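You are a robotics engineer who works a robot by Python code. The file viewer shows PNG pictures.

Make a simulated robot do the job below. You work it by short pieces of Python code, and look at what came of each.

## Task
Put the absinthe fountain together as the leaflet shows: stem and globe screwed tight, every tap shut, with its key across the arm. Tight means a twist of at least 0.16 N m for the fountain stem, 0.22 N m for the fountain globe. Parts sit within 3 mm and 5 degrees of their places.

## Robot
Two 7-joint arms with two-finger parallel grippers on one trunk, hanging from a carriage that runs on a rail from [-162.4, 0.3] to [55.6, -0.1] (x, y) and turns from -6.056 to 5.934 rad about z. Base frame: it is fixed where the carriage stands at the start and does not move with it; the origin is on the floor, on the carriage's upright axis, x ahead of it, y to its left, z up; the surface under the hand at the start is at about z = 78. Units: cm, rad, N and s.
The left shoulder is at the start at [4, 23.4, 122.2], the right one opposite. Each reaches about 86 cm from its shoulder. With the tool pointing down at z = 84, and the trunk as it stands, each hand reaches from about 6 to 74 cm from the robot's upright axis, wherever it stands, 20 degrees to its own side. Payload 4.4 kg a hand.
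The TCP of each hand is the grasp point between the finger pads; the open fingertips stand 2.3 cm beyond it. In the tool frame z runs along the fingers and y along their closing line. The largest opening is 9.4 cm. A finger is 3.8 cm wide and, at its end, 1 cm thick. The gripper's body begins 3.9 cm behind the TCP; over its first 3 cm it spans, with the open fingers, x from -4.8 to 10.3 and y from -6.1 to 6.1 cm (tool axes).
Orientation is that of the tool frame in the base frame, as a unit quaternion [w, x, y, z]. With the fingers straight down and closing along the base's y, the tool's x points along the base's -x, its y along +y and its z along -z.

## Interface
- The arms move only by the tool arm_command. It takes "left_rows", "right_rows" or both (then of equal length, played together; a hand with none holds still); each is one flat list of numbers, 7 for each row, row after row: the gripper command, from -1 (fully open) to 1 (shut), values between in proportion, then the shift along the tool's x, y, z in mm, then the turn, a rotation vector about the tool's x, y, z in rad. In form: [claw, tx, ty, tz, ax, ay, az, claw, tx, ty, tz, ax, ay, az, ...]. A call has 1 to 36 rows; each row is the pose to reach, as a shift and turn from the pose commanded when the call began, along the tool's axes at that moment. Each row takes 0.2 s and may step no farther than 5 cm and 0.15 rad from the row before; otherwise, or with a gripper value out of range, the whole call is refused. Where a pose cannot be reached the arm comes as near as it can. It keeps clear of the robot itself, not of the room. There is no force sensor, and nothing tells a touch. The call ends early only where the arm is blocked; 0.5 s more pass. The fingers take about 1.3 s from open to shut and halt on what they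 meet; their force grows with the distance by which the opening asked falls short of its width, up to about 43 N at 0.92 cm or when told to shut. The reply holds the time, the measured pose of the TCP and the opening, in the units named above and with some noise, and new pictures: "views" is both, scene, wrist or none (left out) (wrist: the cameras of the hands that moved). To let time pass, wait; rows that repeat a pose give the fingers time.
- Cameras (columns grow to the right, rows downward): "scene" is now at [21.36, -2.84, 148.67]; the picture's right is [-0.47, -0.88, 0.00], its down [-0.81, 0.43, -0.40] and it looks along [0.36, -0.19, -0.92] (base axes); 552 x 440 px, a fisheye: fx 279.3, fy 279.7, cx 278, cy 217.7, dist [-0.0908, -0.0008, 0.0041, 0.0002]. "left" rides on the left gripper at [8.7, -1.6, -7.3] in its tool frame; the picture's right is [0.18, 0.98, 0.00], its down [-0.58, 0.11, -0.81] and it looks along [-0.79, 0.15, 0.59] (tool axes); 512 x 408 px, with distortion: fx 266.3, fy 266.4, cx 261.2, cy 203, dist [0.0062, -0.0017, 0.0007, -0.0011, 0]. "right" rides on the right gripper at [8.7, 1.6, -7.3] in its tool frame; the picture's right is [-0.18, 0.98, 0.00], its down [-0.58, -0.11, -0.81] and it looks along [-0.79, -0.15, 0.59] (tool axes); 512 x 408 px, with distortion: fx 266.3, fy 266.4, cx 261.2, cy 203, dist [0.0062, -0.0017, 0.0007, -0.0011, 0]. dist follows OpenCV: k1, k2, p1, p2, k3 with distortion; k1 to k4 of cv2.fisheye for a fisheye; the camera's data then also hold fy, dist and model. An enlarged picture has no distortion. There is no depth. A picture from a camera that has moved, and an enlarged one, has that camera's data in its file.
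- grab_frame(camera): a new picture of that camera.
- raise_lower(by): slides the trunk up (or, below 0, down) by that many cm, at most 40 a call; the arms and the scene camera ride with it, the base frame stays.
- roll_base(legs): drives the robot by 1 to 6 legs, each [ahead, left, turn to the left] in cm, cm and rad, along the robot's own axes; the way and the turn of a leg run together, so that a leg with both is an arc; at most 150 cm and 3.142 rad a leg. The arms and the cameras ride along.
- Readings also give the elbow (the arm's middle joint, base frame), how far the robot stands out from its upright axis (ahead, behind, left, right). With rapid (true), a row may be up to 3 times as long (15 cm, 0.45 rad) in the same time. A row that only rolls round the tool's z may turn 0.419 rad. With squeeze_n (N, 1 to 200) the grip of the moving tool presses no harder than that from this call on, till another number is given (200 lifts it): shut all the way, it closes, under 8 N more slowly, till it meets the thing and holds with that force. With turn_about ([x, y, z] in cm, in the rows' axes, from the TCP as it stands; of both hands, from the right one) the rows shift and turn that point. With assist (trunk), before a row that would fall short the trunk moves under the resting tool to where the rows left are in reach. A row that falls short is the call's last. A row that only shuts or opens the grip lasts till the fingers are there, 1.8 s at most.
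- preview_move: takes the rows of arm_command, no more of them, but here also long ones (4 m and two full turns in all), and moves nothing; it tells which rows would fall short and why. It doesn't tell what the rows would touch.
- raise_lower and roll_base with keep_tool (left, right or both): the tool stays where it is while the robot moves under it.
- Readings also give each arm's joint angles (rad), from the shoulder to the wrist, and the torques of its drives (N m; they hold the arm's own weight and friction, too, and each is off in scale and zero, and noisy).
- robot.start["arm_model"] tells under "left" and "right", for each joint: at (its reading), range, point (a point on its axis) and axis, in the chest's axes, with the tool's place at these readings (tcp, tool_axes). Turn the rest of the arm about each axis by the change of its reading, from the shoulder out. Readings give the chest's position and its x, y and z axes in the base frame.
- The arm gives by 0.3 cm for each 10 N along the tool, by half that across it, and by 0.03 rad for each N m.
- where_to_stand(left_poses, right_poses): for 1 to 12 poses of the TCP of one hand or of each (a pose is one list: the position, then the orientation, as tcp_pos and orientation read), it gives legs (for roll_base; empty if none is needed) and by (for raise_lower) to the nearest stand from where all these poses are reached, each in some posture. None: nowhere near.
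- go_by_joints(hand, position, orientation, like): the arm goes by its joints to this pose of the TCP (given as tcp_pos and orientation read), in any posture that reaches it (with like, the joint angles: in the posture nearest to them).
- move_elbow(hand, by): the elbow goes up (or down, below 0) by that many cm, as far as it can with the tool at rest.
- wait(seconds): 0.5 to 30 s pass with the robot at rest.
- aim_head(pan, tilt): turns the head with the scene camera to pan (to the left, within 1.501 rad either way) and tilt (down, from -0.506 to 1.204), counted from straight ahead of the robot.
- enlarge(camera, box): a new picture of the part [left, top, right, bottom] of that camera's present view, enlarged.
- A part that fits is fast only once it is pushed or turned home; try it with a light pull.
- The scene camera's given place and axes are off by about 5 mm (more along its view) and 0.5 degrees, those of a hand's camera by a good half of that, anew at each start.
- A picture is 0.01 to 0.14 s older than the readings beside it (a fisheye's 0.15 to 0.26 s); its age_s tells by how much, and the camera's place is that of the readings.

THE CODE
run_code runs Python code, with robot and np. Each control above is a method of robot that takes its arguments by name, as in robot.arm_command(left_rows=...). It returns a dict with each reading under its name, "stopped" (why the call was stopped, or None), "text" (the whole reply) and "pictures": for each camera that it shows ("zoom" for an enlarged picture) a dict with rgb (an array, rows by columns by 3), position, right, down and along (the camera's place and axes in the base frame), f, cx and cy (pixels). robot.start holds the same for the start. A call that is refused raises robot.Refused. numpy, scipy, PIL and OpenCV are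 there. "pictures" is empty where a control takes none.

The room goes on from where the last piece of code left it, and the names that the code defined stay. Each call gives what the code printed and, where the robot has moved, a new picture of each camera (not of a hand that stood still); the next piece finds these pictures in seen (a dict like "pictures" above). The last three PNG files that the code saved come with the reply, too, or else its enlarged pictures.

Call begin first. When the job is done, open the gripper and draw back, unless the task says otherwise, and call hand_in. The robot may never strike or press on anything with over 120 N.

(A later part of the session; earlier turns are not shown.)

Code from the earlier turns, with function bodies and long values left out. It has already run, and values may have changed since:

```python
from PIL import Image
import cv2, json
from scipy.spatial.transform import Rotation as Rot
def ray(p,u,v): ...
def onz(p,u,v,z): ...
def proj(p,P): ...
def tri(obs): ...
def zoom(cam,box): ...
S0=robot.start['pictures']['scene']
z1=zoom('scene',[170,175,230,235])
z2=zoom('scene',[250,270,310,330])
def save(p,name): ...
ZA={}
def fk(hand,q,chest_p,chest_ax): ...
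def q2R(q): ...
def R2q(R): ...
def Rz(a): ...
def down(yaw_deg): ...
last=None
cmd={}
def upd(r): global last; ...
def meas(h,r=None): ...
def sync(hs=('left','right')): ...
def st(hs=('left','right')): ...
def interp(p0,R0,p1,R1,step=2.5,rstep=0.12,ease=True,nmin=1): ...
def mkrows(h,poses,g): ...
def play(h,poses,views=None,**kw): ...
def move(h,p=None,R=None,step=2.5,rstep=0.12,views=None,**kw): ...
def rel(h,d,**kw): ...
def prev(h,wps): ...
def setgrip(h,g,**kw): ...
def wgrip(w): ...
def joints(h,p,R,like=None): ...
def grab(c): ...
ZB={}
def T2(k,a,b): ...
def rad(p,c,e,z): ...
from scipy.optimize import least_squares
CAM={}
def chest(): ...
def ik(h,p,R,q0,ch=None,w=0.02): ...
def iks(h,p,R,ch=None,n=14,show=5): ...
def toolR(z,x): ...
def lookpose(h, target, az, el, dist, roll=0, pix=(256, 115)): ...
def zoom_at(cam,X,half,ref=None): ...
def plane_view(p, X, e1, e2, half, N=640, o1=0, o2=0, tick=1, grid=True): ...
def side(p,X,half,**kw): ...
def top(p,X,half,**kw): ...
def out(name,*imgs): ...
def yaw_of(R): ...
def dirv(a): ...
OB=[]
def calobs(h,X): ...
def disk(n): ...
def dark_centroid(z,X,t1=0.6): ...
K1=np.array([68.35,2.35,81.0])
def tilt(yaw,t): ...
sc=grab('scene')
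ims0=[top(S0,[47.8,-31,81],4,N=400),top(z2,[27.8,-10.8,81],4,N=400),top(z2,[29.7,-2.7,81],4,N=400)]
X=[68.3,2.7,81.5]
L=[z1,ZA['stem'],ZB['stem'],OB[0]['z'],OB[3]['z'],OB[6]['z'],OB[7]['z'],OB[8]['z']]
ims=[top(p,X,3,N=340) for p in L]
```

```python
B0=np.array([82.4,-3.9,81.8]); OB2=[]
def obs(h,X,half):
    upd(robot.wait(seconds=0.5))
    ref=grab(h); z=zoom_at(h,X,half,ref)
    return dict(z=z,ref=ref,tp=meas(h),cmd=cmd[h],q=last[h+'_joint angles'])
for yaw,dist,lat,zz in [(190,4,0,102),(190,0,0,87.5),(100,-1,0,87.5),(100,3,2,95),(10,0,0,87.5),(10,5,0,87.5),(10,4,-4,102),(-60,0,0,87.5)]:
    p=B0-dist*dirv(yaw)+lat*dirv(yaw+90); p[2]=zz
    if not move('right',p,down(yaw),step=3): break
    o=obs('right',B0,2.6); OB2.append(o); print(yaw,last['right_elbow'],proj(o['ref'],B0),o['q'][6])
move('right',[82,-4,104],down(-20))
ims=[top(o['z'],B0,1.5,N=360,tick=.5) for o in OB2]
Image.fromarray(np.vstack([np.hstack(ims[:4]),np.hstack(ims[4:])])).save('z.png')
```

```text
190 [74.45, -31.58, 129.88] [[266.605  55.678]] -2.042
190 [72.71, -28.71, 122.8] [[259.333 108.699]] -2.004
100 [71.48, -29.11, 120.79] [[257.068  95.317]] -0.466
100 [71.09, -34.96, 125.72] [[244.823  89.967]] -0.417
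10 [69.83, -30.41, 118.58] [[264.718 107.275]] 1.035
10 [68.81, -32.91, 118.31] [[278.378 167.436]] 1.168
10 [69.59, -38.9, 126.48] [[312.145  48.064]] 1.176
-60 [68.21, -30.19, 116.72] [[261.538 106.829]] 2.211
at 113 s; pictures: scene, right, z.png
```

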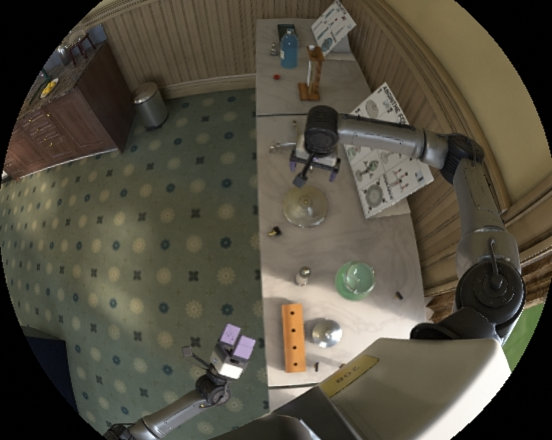

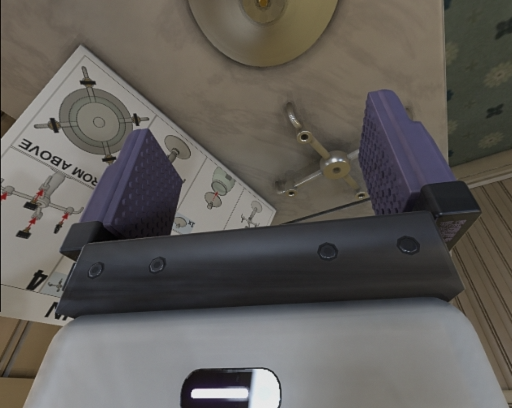

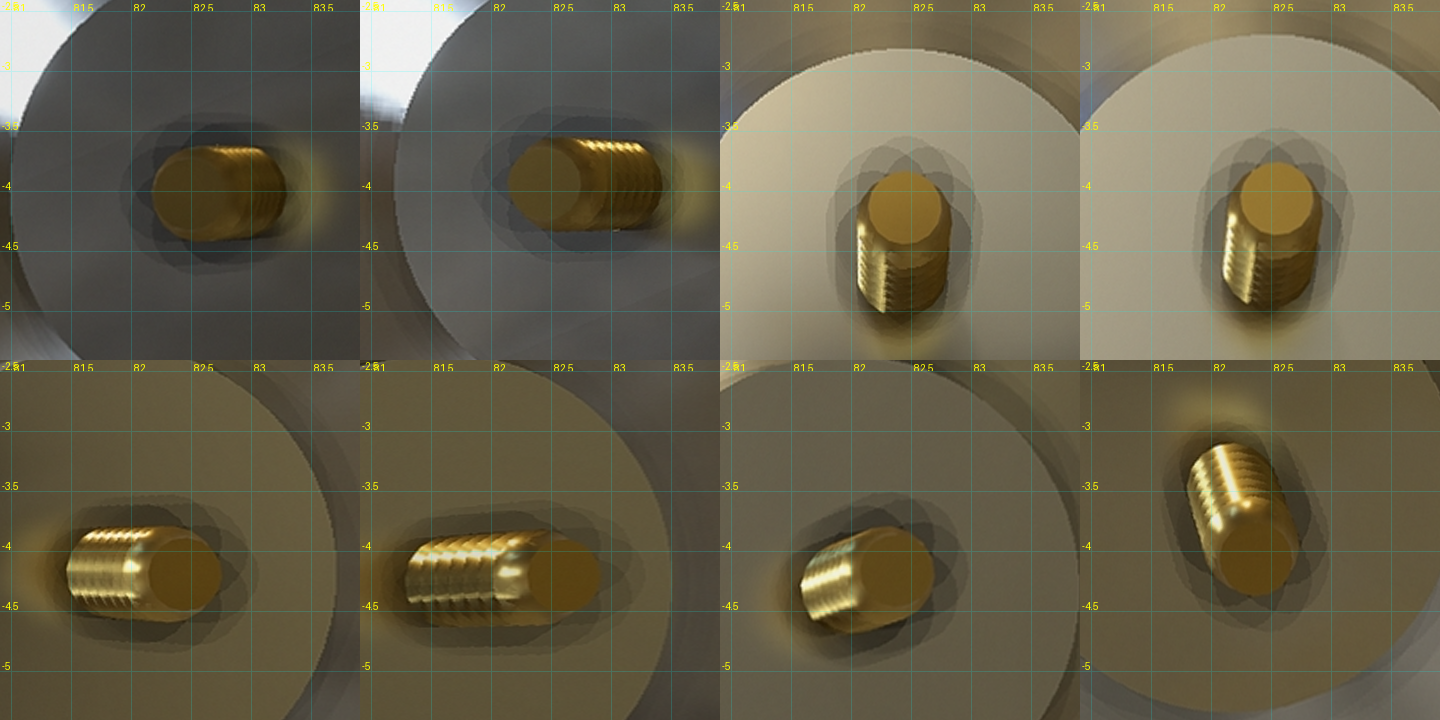

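```python
def tile2P(X,half,N,u,v): k=N/2/half; return np.array(X,float)+[(u-(N-1)/2)/k,-(v-(N-1)/2)/k,0]
rd=[(189,192),(185,185),(185,207),(197,199),(185,214),(204,216),(177,215),(176,201)]
for o,(u,v) in zip(OB2,rd): o['uv']=proj(o['z'],tile2P(B0,1.5,360,u,v))[0]
def corr(p,x):
    A=np.stack([p['right'],p['down'],p['along']],1); q=dict(p)
    A2=A@Rot.from_rotvec(x[3:6]).as_matrix()
    q['position']=p['position']+A@x[:3]; q['right'],q['down'],q['along']=A2.T
    return q
def calfit(groups,X0):
    def f(x):
        res=list(x[:3]/0.3*0.05)+list(x[3:6]/0.006*0.05)
        for gi,g in enumerate(groups):
            X=x[6+3*gi:9+3*gi]
            for o in g:
                oo,d=ray(corr(o['z'],x),*o['uv']); res+=list(np.cross(d,X-oo))
        return np.array(res)
    s=least_squares(f,np.r_[np.zeros(6),np.ravel(X0)]); J=s.jac
    print('x',s.x[:3],s.x[3:6]*57.3,s.x[6:].reshape(-1,3),'sd',np.sqrt(np.diag(np.linalg.inv(J.T@J)))*0.05); print(np.linalg.norm(s.fun[6:].reshape(-1,3),axis=1))
    return s.x
print(tri([(o['z'],*o['uv']) for o in OB2]))
xr=calfit([[OB[i] for i in (2,3,4,5,6,8)],OB2],[K1,B0])
print('offset in tool',CAM['right'][1]@xr[:3])
```

```text
(array([82.458, -4.105, 81.804]), [0.1, 0.16, 0.03, 0.09, 0.08, 0.14, 0.12, 0.09])
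x [0.11  0.049 0.039] [-0.106 -0.059 -0.094] [[68.311  2.354 80.742]
 [82.439 -4.089 81.98 ]] sd [0.043 0.248 0.192 0.003 0.002 0.002 0.023 0.023 0.311 0.02  0.019 0.31 ]
[0.061 0.08  0.048 0.042 0.036 0.069 0.03  0.057 0.091 0.045 0.013 0.081 0.076 0.048]
offset in tool [-0.08   0.097 -0.016]
at 113 s; pictures: none, as the robot has not moved
```

```python
XC={'right':xr[:6].copy(),'left':np.zeros(6),'scene':np.zeros(6)}
def grab(c): return corr(robot.grab_frame(camera=c)['pictures'][c],XC[c])
def zoom(cam,box): return corr(robot.enlarge(camera=cam,box=[int(round(b)) for b in box])['pictures']['zoom'],XC[cam])
STUD=np.array([82.44,-4.09,82.0])
ST=np.array([57.1,-0.7,95.0]); OB3=[]
move('right',[70,-3,104],down(20))
for yaw in (180,90,0):
    if not move('right',[ST[0],ST[1],101.5],down(yaw),step=3): break
    o=obs('right',ST-[0,0,1.5],3.5); OB3.append(o); print(yaw,last['right_elbow'],o['q'])
out('z',*[top(o['z'],ST,1.5,N=360,tick=.5) for o in OB3])
```

```text
180 [73.71, -27.8, 124.47] [1.025, 0.841, -1.799, 2.389, 0.85, -1.435, -0.951]
90 [70.16, -30.53, 119.43] [0.745, 0.853, -1.485, 2.388, 0.808, -1.59, 0.48]
0 [65.55, -32.25, 114.57] [0.457, 0.805, -1.157, 2.388, 0.74, -1.744, 1.89]
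at 129 s; pictures: scene, right, z.png
```

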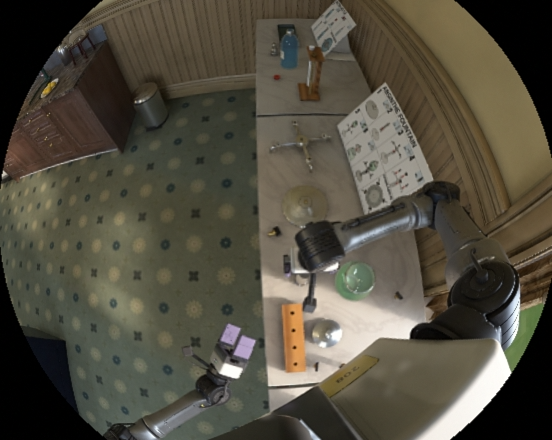

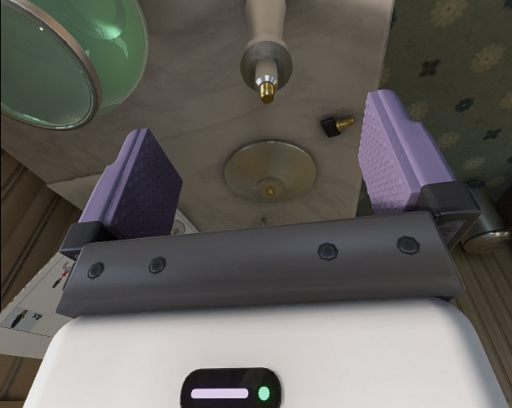

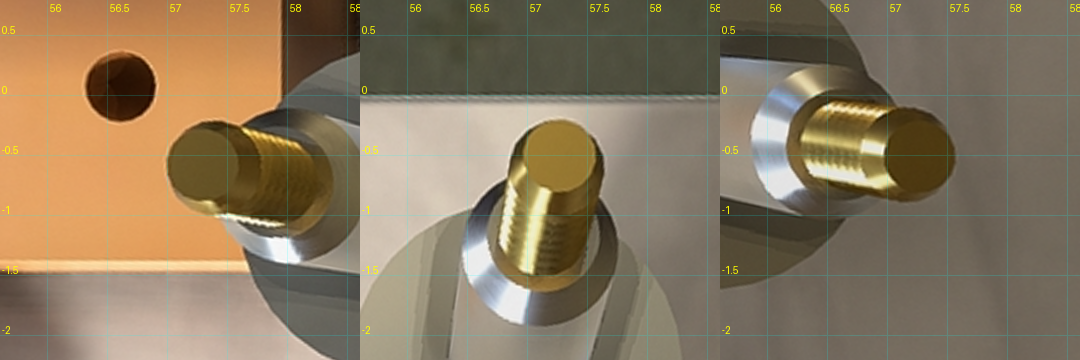

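```python
ST=np.array([57.28,-0.53,95.0])
setgrip('right',wgrip(6.0))
move('right',[ST[0],ST[1],97],down(0),step=1.5)
move('right',[ST[0],ST[1],92.0],down(0),step=1.2); st(['right'])
L=grab('left'); X=[57.28,-0.53,93]; z=zoom_at('left',X,6,L); out('z',side(z,X,6))
```

```text
right p [57.32 -0.59 92.04] dp [ 0.04 -0.06  0.04] dr [-0.004 -0.002  0.   ] w 6.01 elbow [62.65, -32.63, 112.11] 
   q [0.354, 0.766, -1.22, 2.149, 0.583, -1.531, 1.791] tau [4.46, 3.19, 6.23, 6.54, -0.05, 0.15, -0.16]
side view: e1 [-0.825 -0.566  0.   ] cam [37.48 28.32 99.81] X [57.28 -0.53 93.  ]
at 133 s; pictures: scene, right, z.png
```

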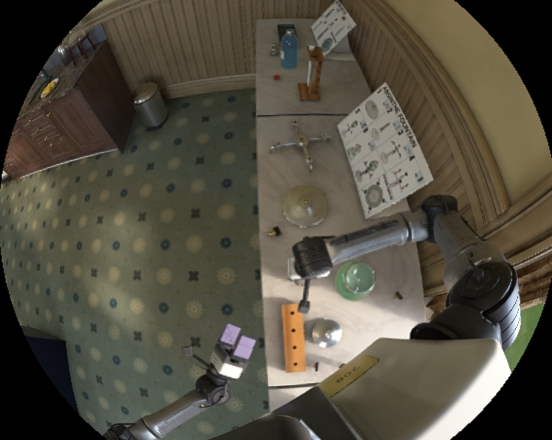

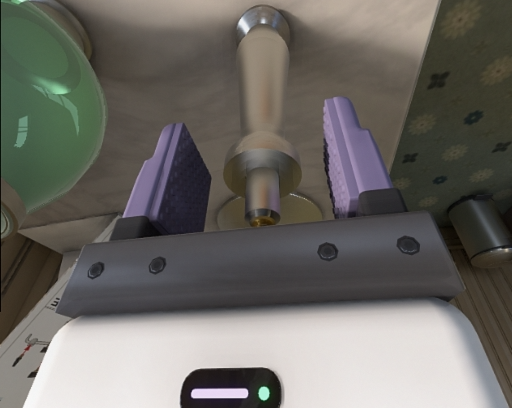

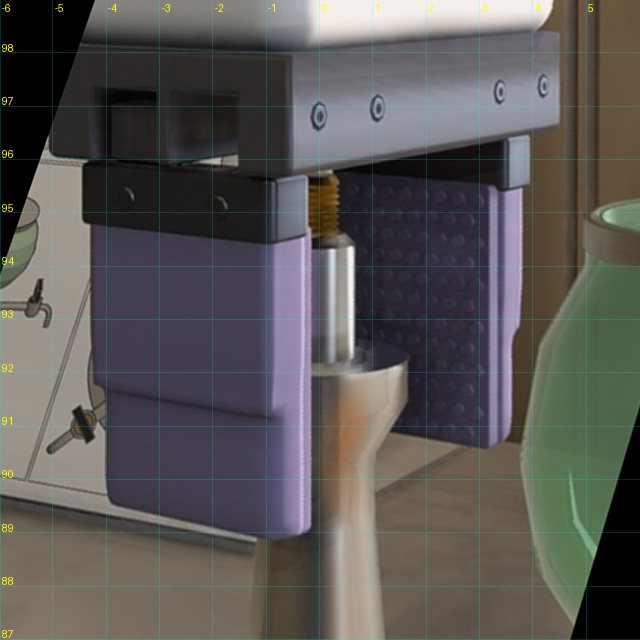

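```python
setgrip('right',wgrip(4.0))
setgrip('right',1,squeeze_n=25); upd(robot.wait(seconds=0.6)); st(['right'])
rel('right',[0,0,8],step=1.5); st(['right'])
move('right',[STUD[0],STUD[1],100],down(0),step=2.0); st(['right'])
cp,ca=chest()
for az in (-100,-60,-30):
  for roll in (-70,):
    p,R=lookpose('left',STUD+[0,0,1],az,-10,28,roll)
    q,e,m,pts=ik('left',p,R,last['left_joint angles']); print(az,roll,p,R[:,2],q.round(2),round(e,2),round(m,2),pts[3],pts[5])
```

```text
right p [57.31 -0.55 92.05] dp [ 0.03 -0.02  0.05] dr [-0.004 -0.002  0.   ] w 3.28 elbow [62.82, -32.34, 112.64] 
   q [0.354, 0.766, -1.22, 2.149, 0.583, -1.532, 1.791] tau [5.31, 3.98, 5.96, 6.57, -0.17, 0.09, -0.06]
right p [57.3  -0.72 99.99] dp [ 0.02 -0.19 -0.01] dr [-0.004  0.     0.002] w 3.28 elbow [64.66, -32.57, 113.79] 
   q [0.431, 0.798, -1.157, 2.351, 0.71, -1.716, 1.864] tau [5.73, 4.64, 7.56, 6.88, -0.16, 0.07, -0.04]
right p [ 82.48  -4.26 100.  ] dp [ 0.04 -0.17  0.  ] dr [-0.004  0.     0.002] w 3.28 elbow [69.45, -33.73, 120.73] 
   q [0.654, 0.932, -0.972, 1.763, 1.045, -1.485, 1.241] tau [10.53, 6.44, 12.19, 4.96, -0.2, 0.14, -0.09]
-100 -70 [82.509 12.785 85.999] [ 0.42  -0.906 -0.05 ] [ 0.78 -0.27 -1.36  0.18 -0.36  0.97 -1.09] 7.26 0.13 [ 44.562  23.982 114.412] [69.184 25.692 92.948]
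-60 -70 [71.645  8.881 85.999] [ 0.904 -0.424 -0.05 ] [ 0.57 -0.02 -1.64  0.83 -2.07 -0.59  0.9 ] 0.0 0.38 [ 35.421  29.001 107.502] [56.996 15.751 86.795]
-30 -70 [66.606  1.746 85.999] [ 0.995  0.085 -0.05 ] [ 0.19 -0.2  -1.28  0.87 -1.81 -0.83  0.19] 0.0 0.21 [ 28.278  17.364 103.77 ] [50.484  0.372 86.801]
at 141 s; pictures: scene, right
```

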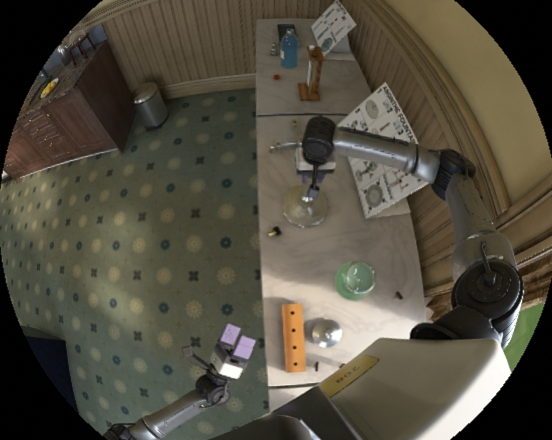

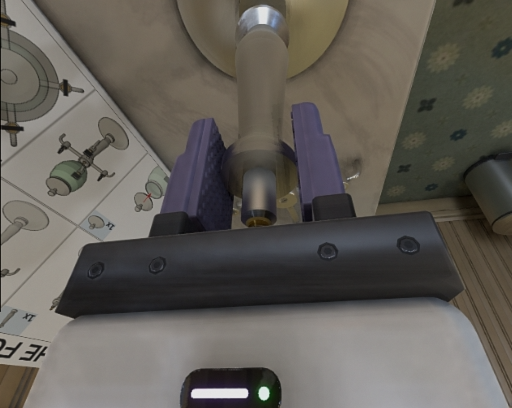

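```python
allo=OB+OB2+OB3
def camA(p): return np.stack([p['right'],p['down'],p['along']],1)
def uncorr(p,x):
    A=camA(p)@Rot.from_rotvec(x[3:6]).as_matrix().T; return p['position']-A@x[:3],A
Ps=[];Rs=[]
for i,o in enumerate(allo):
    pos,A=(o['ref']['position'],camA(o['ref'])) if i<len(OB)+len(OB2) else uncorr(o['ref'],XC['right'])
    Ps.append(o['tp'][1].T@(pos-o['tp'][0])); Rs.append(o['tp'][1].T@A)
CAM['right']=(np.mean(Ps,0),Rot.from_matrix(Rs).mean().as_matrix()); print(CAM['right'],np.std(Ps,0))
Mi=np.diag([1,-1,1.]); CAM['left']=(Mi@CAM['right'][0],Mi@CAM['right'][1]@np.diag([-1,1,1.])); print(CAM['left'])
def actual(h,p=None):
    p=p or grab(h); pos,A=uncorr(p,XC[h]); U,_,Vt=np.linalg.svd(A@CAM[h][1].T); R=U@Vt
    return pos-R@CAM[h][0],R
def roll(dx,turn=0,**kw):
    hd=last['robot x, y, heading'][2]; legs=[]
    if turn: legs.append([0,0,float(turn)]); hd+=turn
    if dx: legs.append([float(dx*np.cos(hd)),float(-dx*np.sin(hd)),0])
    upd(robot.roll_base(legs=legs,**kw)); 
    for h in ('left','right'): cmd[h]=actual(h)
    print(last['robot x, y, heading'])
move('left',cmd['left'][0]+[0,4,0])
roll(12,keep_tool='right'); st()
p,R=lookpose('left',STUD+[0,0,1],-85,-12,30,-65); print(p,R[:,2])
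prev('left',[(p+[0,3,6],R),(p,R)]); print(ik('left',p,R,last['left_joint angles']))
```

```text
(array([ 8.751,  1.647, -7.344]), array([[-0.184, -0.581, -0.793],
       [ 0.983, -0.109, -0.148],
       [-0.   , -0.806,  0.591]])) [0.06  0.069 0.071]
(array([ 8.751, -1.647, -7.344]), array([[ 0.184, -0.581, -0.793],
       [ 0.983,  0.109,  0.148],
       [ 0.   , -0.806,  0.591]]))
[36.91, -0.31, 0.548]
left p [52.32 21.59 97.23] dp [-0.149  0.054 -0.064] dr [-0.001  0.004 -0.003] w 9.42 elbow [19.6, 49.08, 114.82] 
   q [0.279, 0.909, -1.585, 1.969, -2.128, -0.672, 0.436] tau [5.19, 8.0, 4.0, 7.0, -0.32, -0.88, 0.17]
right p [82.46 -4.23 99.99] dp [-0.046 -0.017 -0.156] dr [ 0.    -0.001 -0.001] w 3.28 elbow [79.23, -36.48, 119.78] 
   q [0.524, 0.979, -1.026, 2.121, 0.93, -1.524, 1.548] tau [7.75, 5.4, 10.78, 5.94, -0.09, 0.05, 0.05]
[77.871 14.116 86.482] [ 0.632 -0.774 -0.029]
every row is in reach
(array([ 0.787,  0.136, -2.002,  0.93 , -2.407, -0.81 ,  1.322]), np.float64(8.685578087502673e-05), np.float64(0.45498886755905366), array([[ 32.084,  15.797, 138.983],
       [ 28.282,  22.017, 138.985],
       [ 34.211,  27.433, 131.123],
       [ 48.959,  37.33 , 111.588],
       [ 55.463,  35.845, 102.995],
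       [ 67.624,  26.656,  86.939],
       [ 71.108,  22.403,  86.784]]))
at 145 s; pictures: scene, left
```

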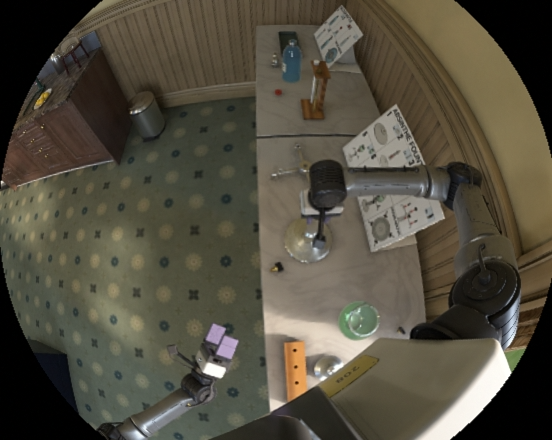

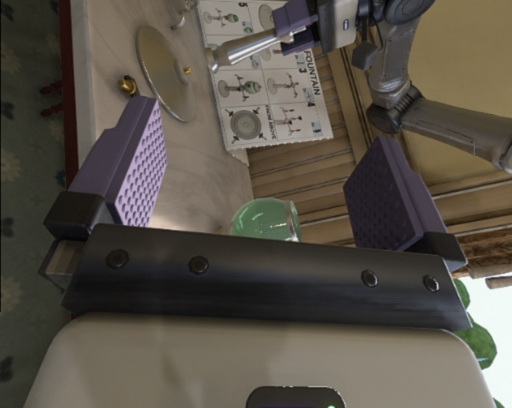

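```python
LP,LR=lookpose('left',STUD+[0,0,1],-85,-14,31,-65)
move('left',LP+[0,3,6],LR,step=3); move('left',LP,LR); st(['left'])
ims=[]
move('right',[STUD[0],STUD[1],97.3],down(45),step=1.5)
for yaw in (45,135,225):
    move('right',None,down(yaw)); upd(robot.wait(seconds=0.5))
    X=STUD+[0,0,1]; z=zoom_at('left',X,3); ims.append(side(z,X,3,N=480,tick=.5)); a=actual('right'); print(yaw,a[0],a[1][:,2],meas('right')[0],last['right_joint angles'],last['right_elbow'])
out('z',*ims)
```

```text
left p [77.71 14.98 87.36] dp [-0.088  0.03  -0.008] dr [-0.001 -0.003 -0.004] w 9.42 elbow [48.95, 38.95, 112.51] 
   q [0.824, 0.171, -2.025, 1.005, -2.374, -0.766, 1.279] tau [17.42, -1.84, 6.38, 2.62, 0.29, -0.91, 0.06]
side view: e1 [-0.996 -0.09   0.   ] cam [79.75 25.82 90.32] X [82.44 -4.09 83.  ]
45 [82.284 -4.138 97.235] [-0.001 -0.003 -1.   ] [82.45 -4.11 97.37] [0.585, 0.981, -1.166, 2.063, 0.908, -1.422, 0.787] [79.67, -35.81, 120.31]
side view: e1 [-0.996 -0.09   0.   ] cam [79.75 25.82 90.32] X [82.44 -4.09 83.  ]
135 [82.414 -3.989 97.186] [ 0.001 -0.001 -1.   ] [82.44 -3.98 97.12] [0.777, 1.009, -1.412, 2.059, 0.949, -1.321, -0.709] [82.09, -35.1, 123.2]
side view: e1 [-0.996 -0.09   0.   ] cam [79.75 25.82 90.32] X [82.44 -4.09 83.  ]
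225 [82.545 -4.069 97.235] [-0.    -0.001 -1.   ] [82.52 -4.06 97.27] [0.96, 1.014, -1.639, 2.059, 0.984, -1.229, -2.213] [84.11, -33.94, 125.95]
at 161 s; pictures: scene, right, left, z.png
```

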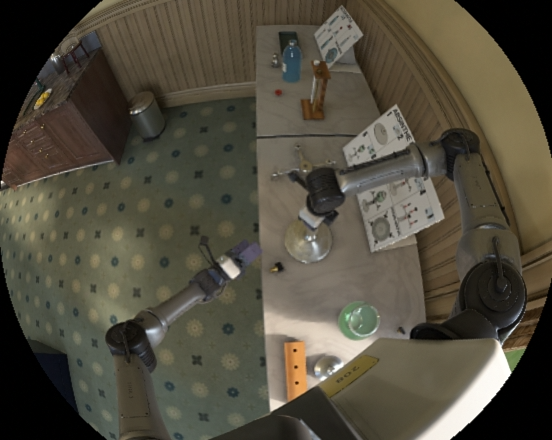

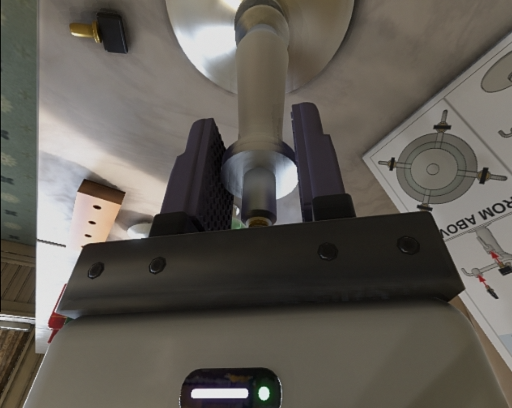

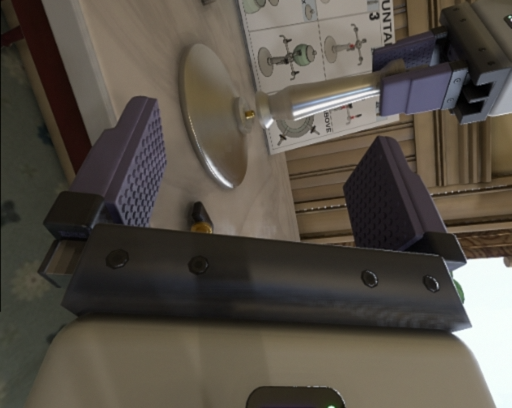

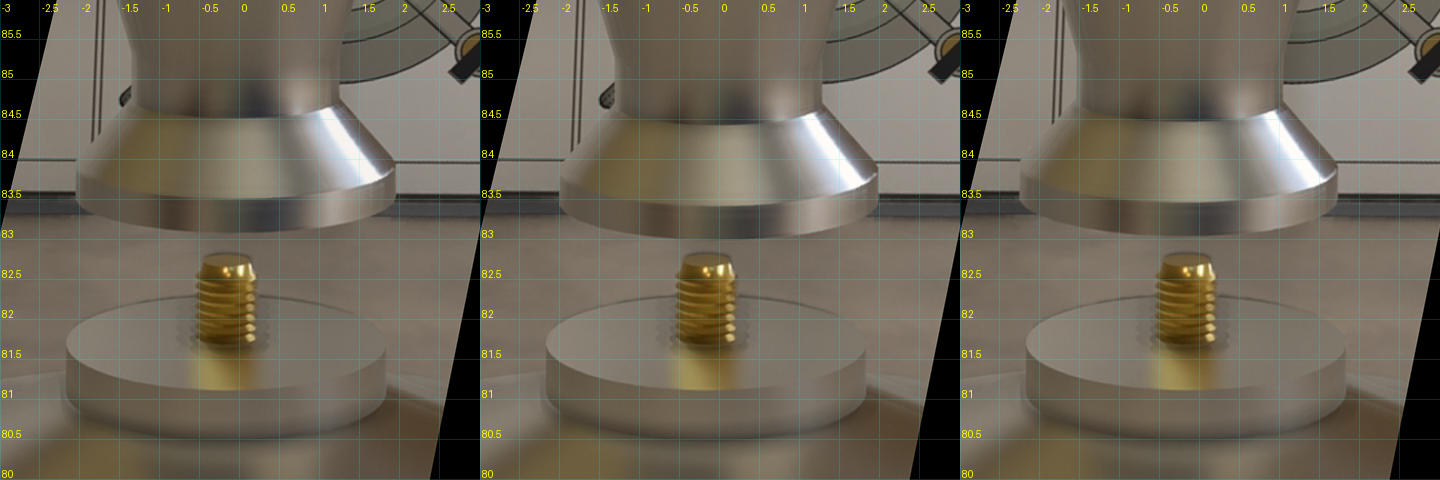

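```python
TL=Rot.from_rotvec([0.011,0,0]).as_matrix()
AX=np.array([82.44,-4.09])
def sp(yaw,z): return np.array([AX[0],AX[1],z]),down(yaw)@TL
def tau(h,n=3):
    T=[]
    for i in range(n): upd(robot.wait(seconds=0.5)); T.append(last[h+'_joint torques'])
    return np.mean(T,0)
LREF=grab('left')
def lview(X,half,N=400,tick=.5,ref=None):
    X=np.array(X,float); ref=ref or LREF; z=zoom_at('left',X,half,ref); z.update({k:ref[k] for k in('position','right','down','along')})
    d=X-z['position']; d[2]=0; d/=np.linalg.norm(d); e1=np.array([d[1],-d[0],0])
    return plane_view(z,X,e1,np.array([0,0,1.]),half,N=N,o2=X[2],tick=tick)
ims=[]
for z in (96.9,96.5,96.2,95.95):
    move('right',*sp(245,z),step=.3); t=tau('right'); print(z,meas('right')[0],actual('right')[0],t); ims.append(lview(STUD+[0,0,.7],2.5))
out('z',*ims); st(['right'])
```

```text
96.9 [82.5  -4.05 96.91] [82.492 -3.996 96.836] [ 9.063  4.357 10.687  3.887 -0.133  0.123 -0.087]
96.5 [82.32 -4.09 96.43] [82.486 -4.164 96.506] [ 9.647  3.74  10.877  3.92  -0.13   0.14  -0.13 ]
96.2 [82.43 -3.97 96.16] [82.438 -4.097 96.138] [ 9.41   3.667 10.6    4.407 -0.14   0.127 -0.067]
95.95 [82.4  -4.   95.94] [82.511 -4.069 95.899] [ 9.163  3.763 10.483  4.347  0.017 -0.02   0.027]
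right p [82.4  -4.   95.94] dp [-0.04  0.09 -0.01] dr [ 0.002 -0.001  0.002] w 3.28 elbow [84.49, -33.55, 126.04] 
   q [1.0, 1.0, -1.719, 2.028, 0.986, -1.168, -2.555] tau [9.43, 4.35, 10.84, 4.1, 0.0, 0.04, 0.06]
at 170 s; pictures: scene, right, z.png
```

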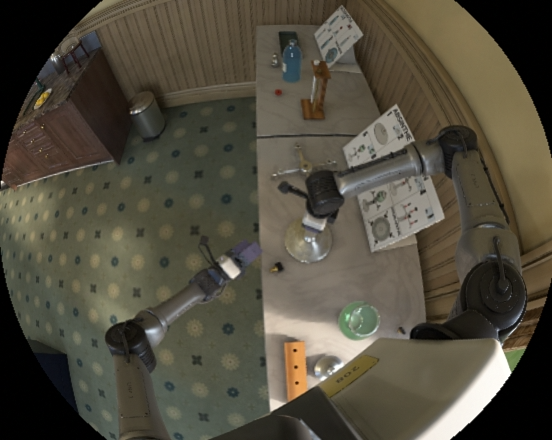

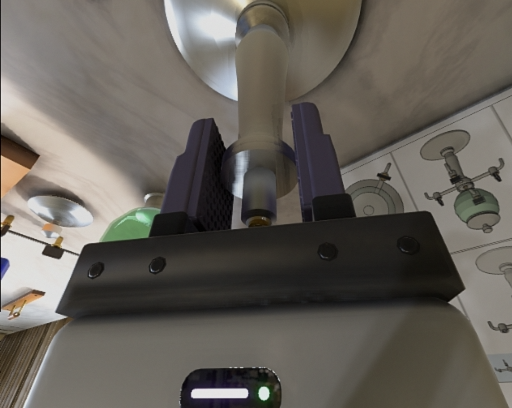

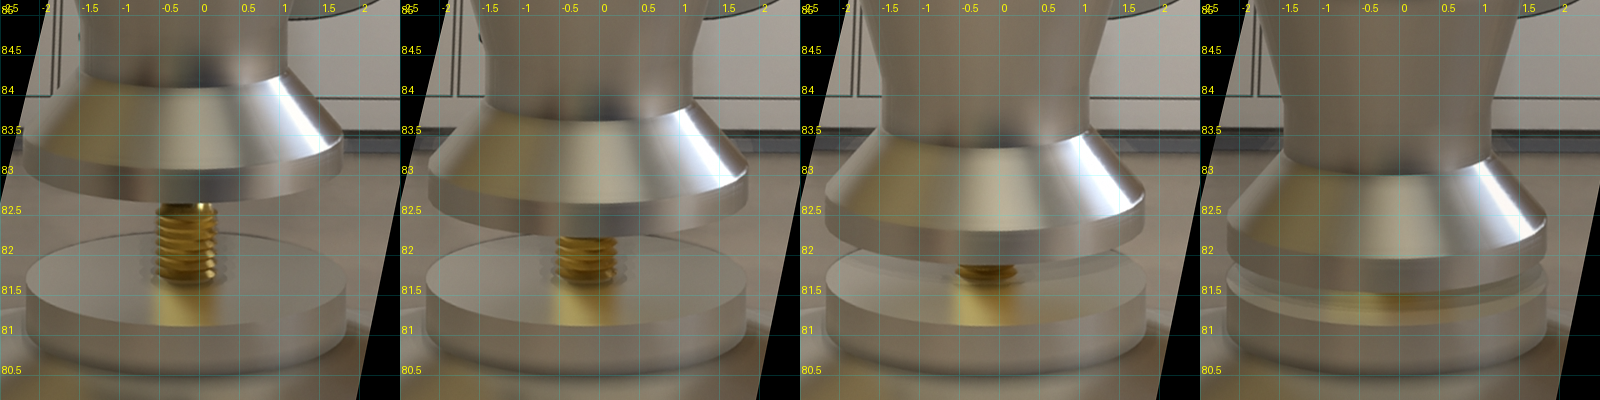

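```python
def turn(y0,y1,z0,z1,dstep=9,fn=None):
    fn=fn or sp
    n=int(np.ceil(abs(y1-y0)/dstep-1e-9)); 
    return play('right',[fn(y0+(y1-y0)*(i+1)/n,z0+(z1-z0)*(i+1)/n) for i in range(n)])
ims=[]
move('right',*sp(245,95.85)); t=tau('right'); print(meas('right')[0],t); ims.append(lview(STUD+[0,0,0],2.5))
y=245; z=95.85
for k in range(3):
    ok=turn(y,y-60,z,z-0.03,dstep=7); y-=60; z-=0.03
    t=tau('right'); print(y,z,meas('right')[0],round(yaw_of(meas('right')[1])%360,2),t); ims.append(lview(STUD+[0,0,0],2.5))
    if not ok or abs(t[6])>0.4: break
out('z',*ims); st(['right'])
```

```text
[82.4  -4.   95.94] [ 8.92   3.36  10.257  4.417 -0.047  0.093 -0.097]
185 95.82 [82.41 -4.01 95.92] 185.04 [ 8.61   4.18  10.87   4.747 -0.12   0.107 -0.12 ]
125 95.78999999999999 [82.39 -4.02 95.9 ] 124.97 [ 8.557  5.347 10.09   5.113 -0.117  0.11  -0.133]
65 95.75999999999999 [82.45 -3.97 95.86] 64.84 [ 7.347  5.89   9.907  3.357 -0.44   0.037 -0.027]
right p [82.45 -3.97 95.86] dp [0.01 0.12 0.1 ] dr [ 0.001  0.001 -0.003] w 3.28 elbow [80.18, -35.67, 120.05] 
   q [0.6, 0.972, -1.218, 2.032, 0.887, -1.384, 0.449] tau [7.68, 6.84, 9.91, 3.12, -0.53, 0.02, 0.02]
at 183 s; pictures: scene, right, z.png
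```

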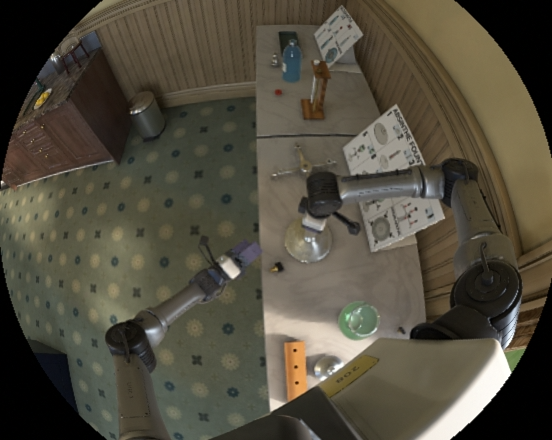

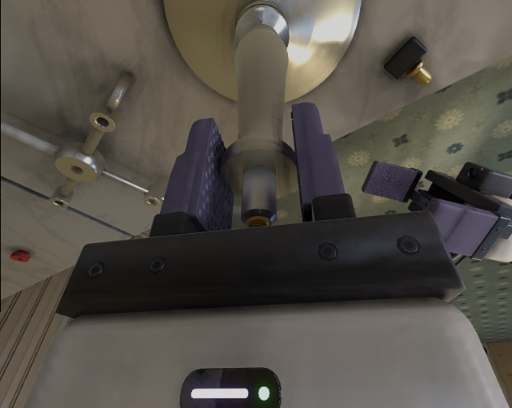

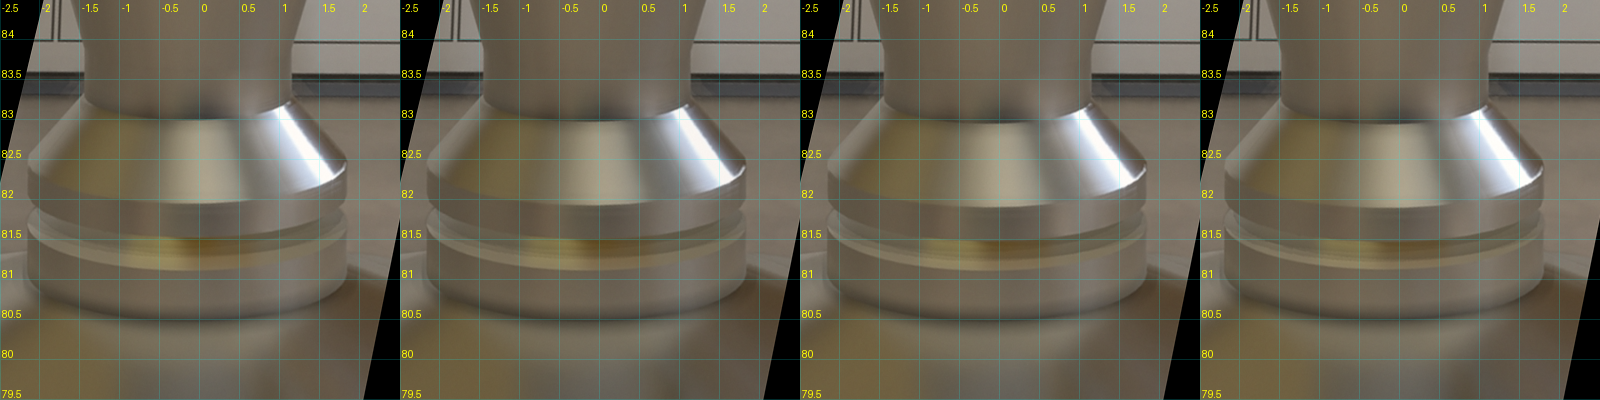

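```python
X=STUD+[0,0,-1]; out('z',lview(X,8.5,N=1000,tick=1))
def holdR(tdeg,az=-90):
    t=np.radians(tdeg); d=dirv(az); return toolR(d*np.cos(t)+[0,0,-np.sin(t)],[0,0,1])
for tdeg in (25,35):
  for az in (-90,-70):
    R=holdR(tdeg,az); p=np.array([82.44,-4.09,82.5])-dirv(az)*6.5
    q,e,m,pts=ik('left',p,R,last['left_joint angles']); print(tdeg,az,q.round(2),round(e,2),round(m,2),pts[3],pts[5])
```

```text
25 -90 [ 0.81 -0.4  -2.53  0.22 -2.86 -1.02  0.86] 2.61 0.0 [ 56.265  19.999 113.81 ] [79.875 16.983 91.372]
25 -70 [ 0.84 -0.23 -2.26  0.63 -2.79 -0.61  0.72] 0.0 0.07 [ 55.824  26.16  113.582] [75.198 15.819 89.34 ]
35 -90 [ 0.91 -0.38 -2.57  0.42 -2.86 -0.83  0.88] 2.16 0.0 [ 57.99   22.03  115.776] [80.112 15.994 92.45 ]
35 -70 [ 0.94 -0.24 -2.36  0.77 -2.82 -0.41  0.85] 0.0 0.05 [ 57.827  27.096 116.125] [75.682 14.494 91.786]
at 183 s; pictures: z.png
```

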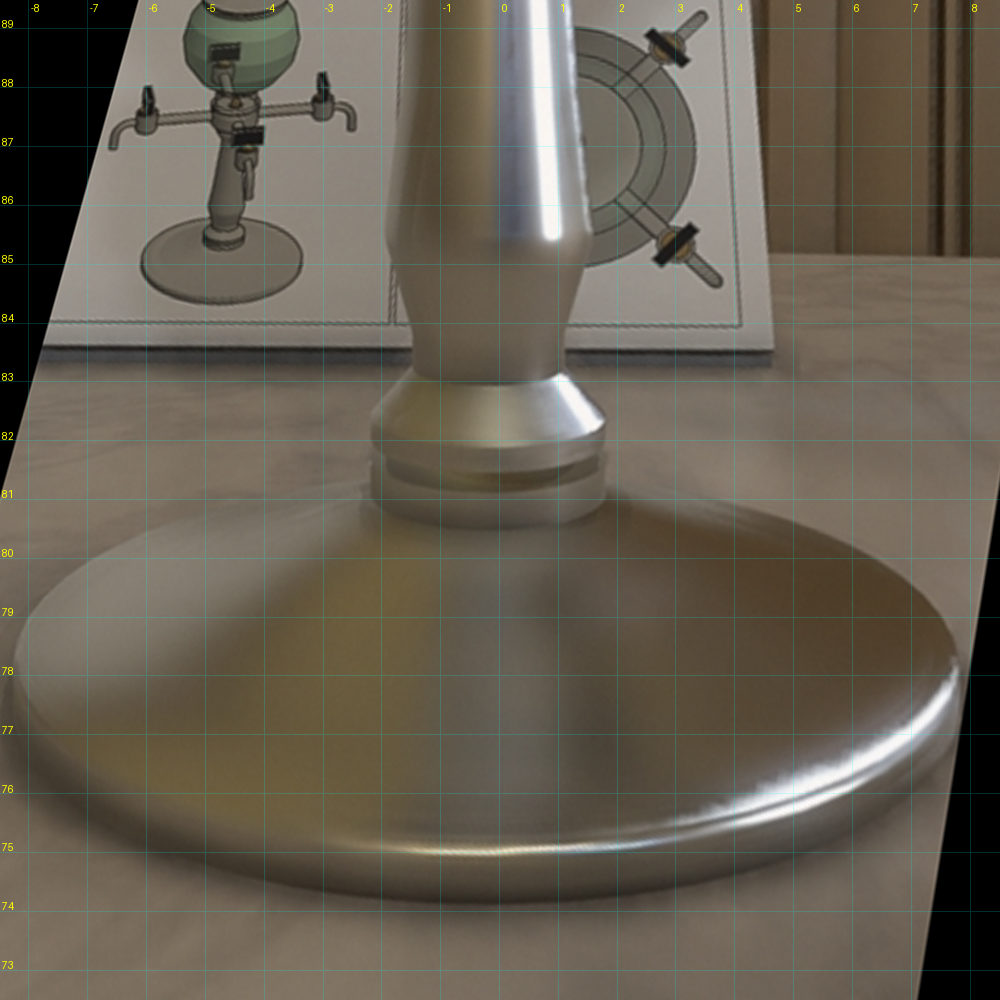

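```python
def edge_z(img,half,zc,cols,zr,sign=0):
    N=img.shape[0]; k=N/2/half; g=img.astype(float)[:,cols[0]:cols[1]].mean(1); 
    d=np.linalg.norm(np.gradient(cv2.GaussianBlur(g,(1,5),1),axis=0),axis=1)
    zs=zc-(np.arange(N)-(N-1)/2)/k; m=np.where((zs>zr[0])&(zs<zr[1]))[0]; i=m[np.argmax(d[m])]
    off=0.5*(d[i-1]-d[i+1])/(d[i-1]-2*d[i]+d[i+1]); return round(float(zs[i]-off/k),3)
def stemz(img): return edge_z(img,2.5,82,(185,215),(82.3,83.3)),edge_z(img,2.5,82,(185,215),(81.4,82.1)) 
print([stemz(i) for i in ims])
ims=[]
for k in range(2):
    z-=0.15
    ok=turn(y,y-60,z,z-0.03,dstep=7); y-=60; z-=0.03
    t=tau('right',5); ims.append(lview(STUD+[0,0,0],2.5)); print(y,z,meas('right')[0],round(yaw_of(meas('right')[1])%360,2),t,stemz(ims[-1]))
    if not ok or abs(t[6])>0.4: break
out('z',*ims); st(['right'])
```

```text
[(83.003, 81.957), (82.978, 81.936), (82.955, 81.912), (82.948, 81.905)]
5 95.57999999999998 [82.45 -3.95 95.84] 5.16 [ 7.064  6.194  9.078  3.258 -0.574  0.178 -0.076] (82.919, 81.873)
-55 95.39999999999998 [82.47 -3.94 95.82] 304.72 [ 5.698  6.328  7.69   2.364 -0.766  0.268 -0.108] (82.893, 81.848)
right p [82.47 -3.94 95.82] dp [0.03 0.15 0.42] dr [ 0.003  0.002 -0.005] w 3.28 elbow [74.88, -35.59, 114.23] 
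   q [0.29, 0.848, -0.792, 2.021, 0.796, -1.573, 2.363] tau [5.21, 6.29, 6.94, 2.92, -0.73, 0.32, -0.19]
at 192 s; pictures: scene, right, z.png
```

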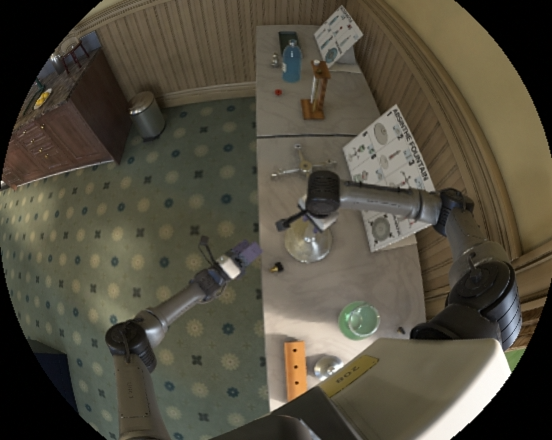

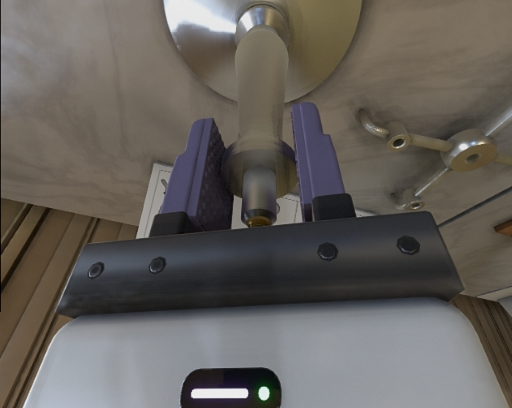

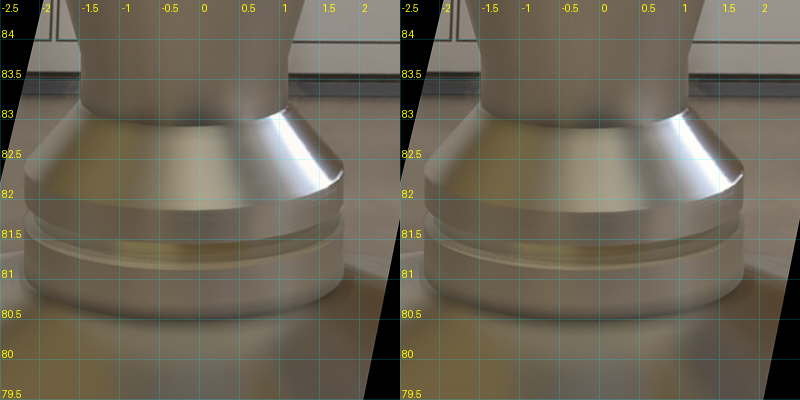

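```python
def regrip(y_from,y_to,zfree,w_open,sq,fn=None):
    fn=fn or sp
    move('right',*fn(y_from,zfree),step=.5)
    setgrip('right',wgrip(w_open))
    turn(y_from,y_to+3,zfree,zfree,dstep=20,fn=fn); turn(y_to+3,y_to,zfree,zfree,fn=fn)
    setgrip('right',1,squeeze_n=sq); upd(robot.wait(seconds=0.6))
move('right',*sp(-55,95.8),step=.5)
setgrip('right',wgrip(4.6))
TL=np.eye(3); AX=np.array([82.47,-3.99])
regrip(-55,245,95.8,4.6,30); st(['right'])
y=245; z=95.4; move('right',*sp(y,z),step=.3)
ims=[]
for k in range(5):
    ok=turn(y,y-60,z,z-0.025,dstep=8); y-=60; z-=0.025
    t=tau('right',3); ims.append(lview(STUD+[0,0,0],2.5)); print(y,round(z,2),meas('right')[0],round(yaw_of(meas('right')[1])%360,2),t,stemz(ims[-1]))
    if not ok or abs(t[6])>0.3: break
out('z',*ims[-2:]); st(['right'])
```

```text
right p [82.5  -3.97 95.72] dp [ 0.03  0.02 -0.08] dr [ 0.006 -0.001  0.004] w 3.29 elbow [84.56, -33.52, 126.33] 
   q [0.986, 0.995, -1.709, 2.025, 0.972, -1.173, -2.555] tau [8.77, 3.63, 8.53, 3.66, -0.1, 0.16, -0.11]
185 95.38 [82.53 -4.03 95.86] 184.93 [ 6.21   3.58   6.54   0.387 -0.613  0.467 -0.007] (82.822, 81.772)
125 95.35 [82.49 -4.17 95.81] 125.23 [ 6.073  4.157  6.687  1.243 -0.57   0.46  -0.   ] (82.796, 81.745)
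65 95.32 [82.41 -4.14 95.97] 64.93 [ 6.05   5.047  6.953 -0.073 -0.813  0.447 -0.017] (82.793, 81.743)
5 95.3 [82.34 -4.06 95.69] 5.39 [ 5.72   5.033  7.047  0.78  -0.797  0.577 -0.037] (82.768, 81.716)
-55 95.27 [82.46 -3.82 95.74] 305.23 [ 4.933  6.033  6.523  0.753 -0.84   0.317 -0.04 ] (82.766, 81.717)
right p [82.46 -3.82 95.74] dp [-0.01   0.17   0.465] dr [-0.003  0.004  0.004] w 3.29 elbow [74.75, -35.64, 114.24] 
   q [0.29, 0.848, -0.796, 2.025, 0.787, -1.567, 2.36] tau [4.96, 5.78, 6.38, 0.88, -0.81, 0.31, -0.08]
at 219 s; pictures: scene, z.png
```

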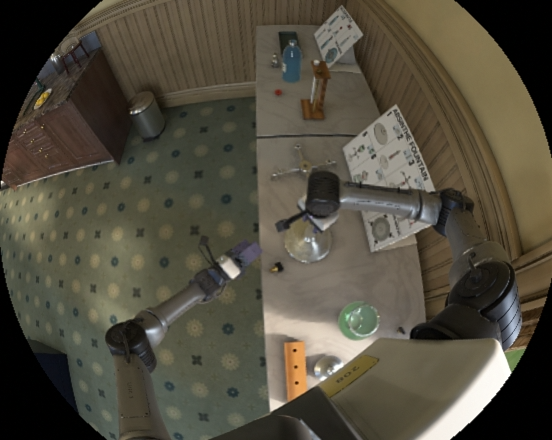

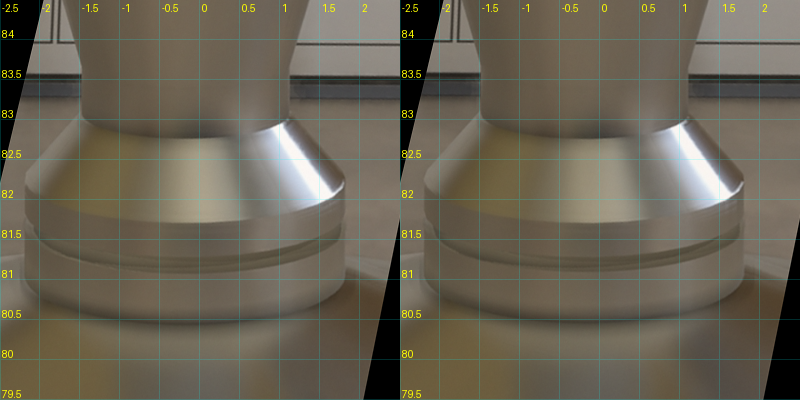

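```python
print([ (stemz(i)[1],edge_z(i,2.5,82,(170,200),(81.0,81.17)),edge_z(i,2.5,82,(170,200),(80.3,80.7))) for i in ims])
out('z',*[cv2.resize(i[200:340,10:110],None,fx=3,fy=3,interpolation=cv2.INTER_CUBIC) for i in ims])
out('z2',*[cv2.resize(i[200:340,140:240],None,fx=3,fy=3,interpolation=cv2.INTER_CUBIC) for i in ims])
```

```text
[(81.772, 81.11, 80.49), (81.745, 81.022, 80.491), (81.743, 81.022, 80.49), (81.716, 81.078, 80.49), (81.717, 81.022, 80.493)]
at 219 s; pictures: z.png, z2.png
```

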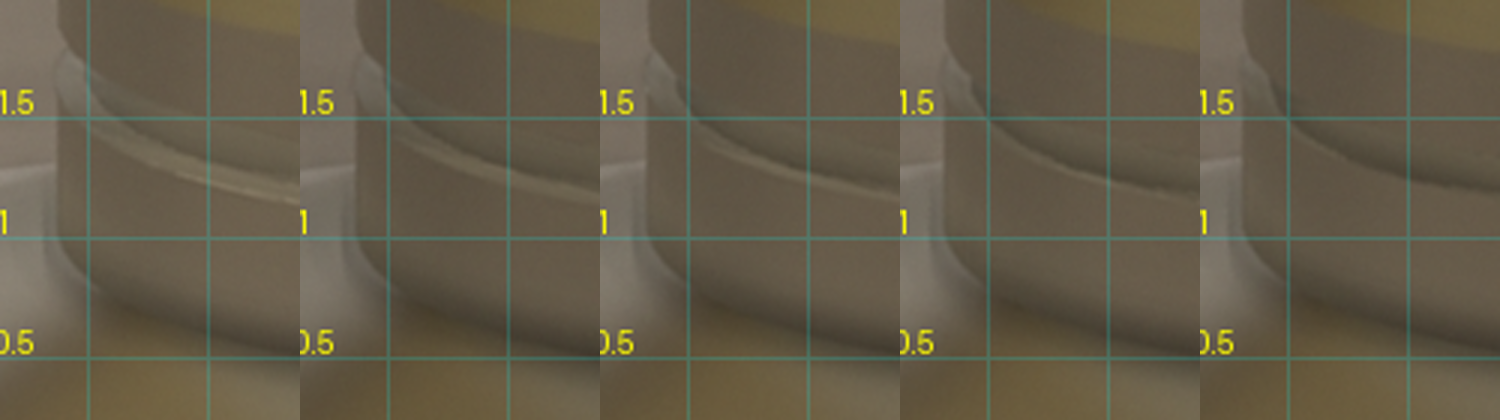

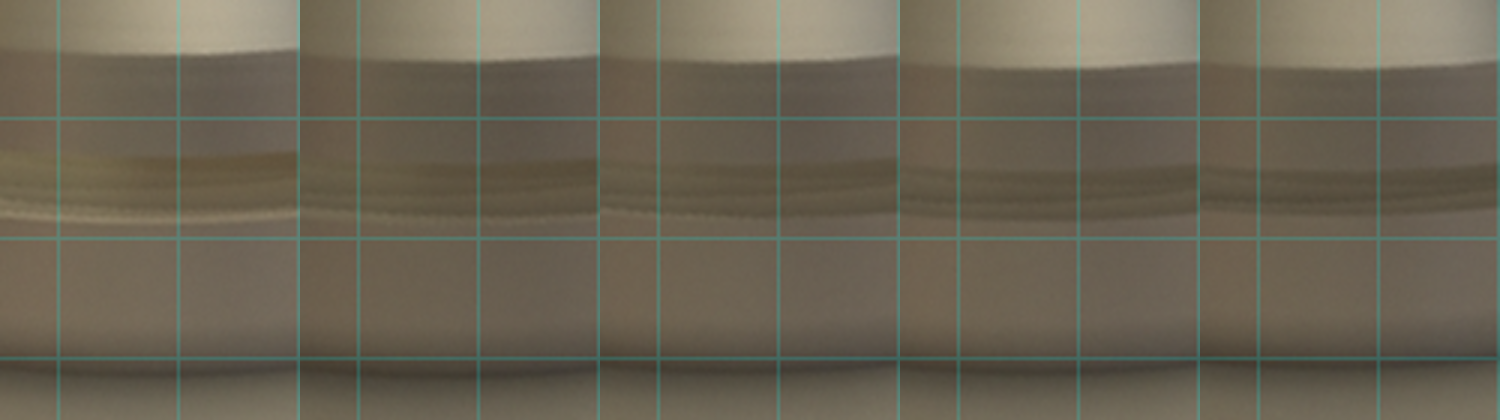

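```python
AX=np.array([82.45,-4.03])
regrip(-55,245,95.7,4.6,25)
y=245; z=95.3; move('right',*sp(y,z),step=.3); print(tau('right',4))
ims=[]
for k in range(10):
    ok=turn(y,y-30,z,z-0.0125,dstep=7.5); y-=30; z-=0.0125
    t=tau('right',3); ims.append(lview(STUD+[0,0,0],2.5)); print(y,round(z,2),meas('right')[0],round(yaw_of(meas('right')[1])%360,2),t,stemz(ims[-1]))
    if not ok or abs(t[6])>0.15: break
out('z',*ims[::-1][:9:3][::-1]); st(['right'])
```

```text
[ 6.935  3.8    6.525  0.613 -0.537  0.292 -0.11 ]
215 95.29 [82.47 -3.92 95.7 ] 215.17 [ 6.48   3.633  6.193  1.067 -0.47   0.2   -0.087] (82.738, 81.687)
185 95.27 [82.48 -3.95 95.69] 185.16 [ 5.76   3.7    5.807  2.093 -0.29   0.237 -0.04 ] (82.713, 81.661)
155 95.26 [82.61 -4.04 95.59] 155.29 [ 6.367  3.613  6.787  1.977 -0.327  0.42   0.03 ] (82.692, 81.639)
125 95.25 [82.6  -4.07 95.57] 125.23 [ 5.873  4.343  6.863  1.707 -0.483  0.42  -0.083] (82.692, 81.639)
95 95.24 [82.56 -4.09 95.56] 95.11 [ 6.093  4.917  6.993  1.307 -0.457  0.317 -0.03 ] (82.684, 81.632)
65 95.22 [82.44 -4.14 95.53] 65.09 [ 5.753  4.95   6.863  1.96  -0.47   0.383 -0.113] (82.677, 81.624)
35 95.21 [82.42 -4.11 95.52] 35.17 [ 6.243  5.887  7.55   0.913 -0.803  0.353 -0.03 ] (82.686, 81.633)
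5 95.2 [82.42 -4.16 95.52] 5.39 [ 5.247  6.07   6.427  0.727 -0.65   0.223 -0.083] (82.677, 81.625)
-25 95.19 [82.43 -4.12 95.51] 334.93 [ 4.873  5.96   6.403  1.18  -0.727  0.273 -0.003] (82.666, 81.614)
-55 95.17 [82.43 -3.96 95.54] 304.97 [ 5.01   6.2    6.353  1.38  -0.65   0.23  -0.05 ] (82.655, 81.602)
right p [82.43 -3.96 95.54] dp [-0.02   0.07   0.365] dr [-0.001  0.003 -0.   ] w 3.28 elbow [74.72, -35.7, 113.95] 
   q [0.274, 0.838, -0.777, 2.023, 0.777, -1.574, 2.351] tau [5.09, 6.34, 6.39, 1.65, -0.65, 0.3, -0.01]
at 255 s; pictures: scene, z.png
```

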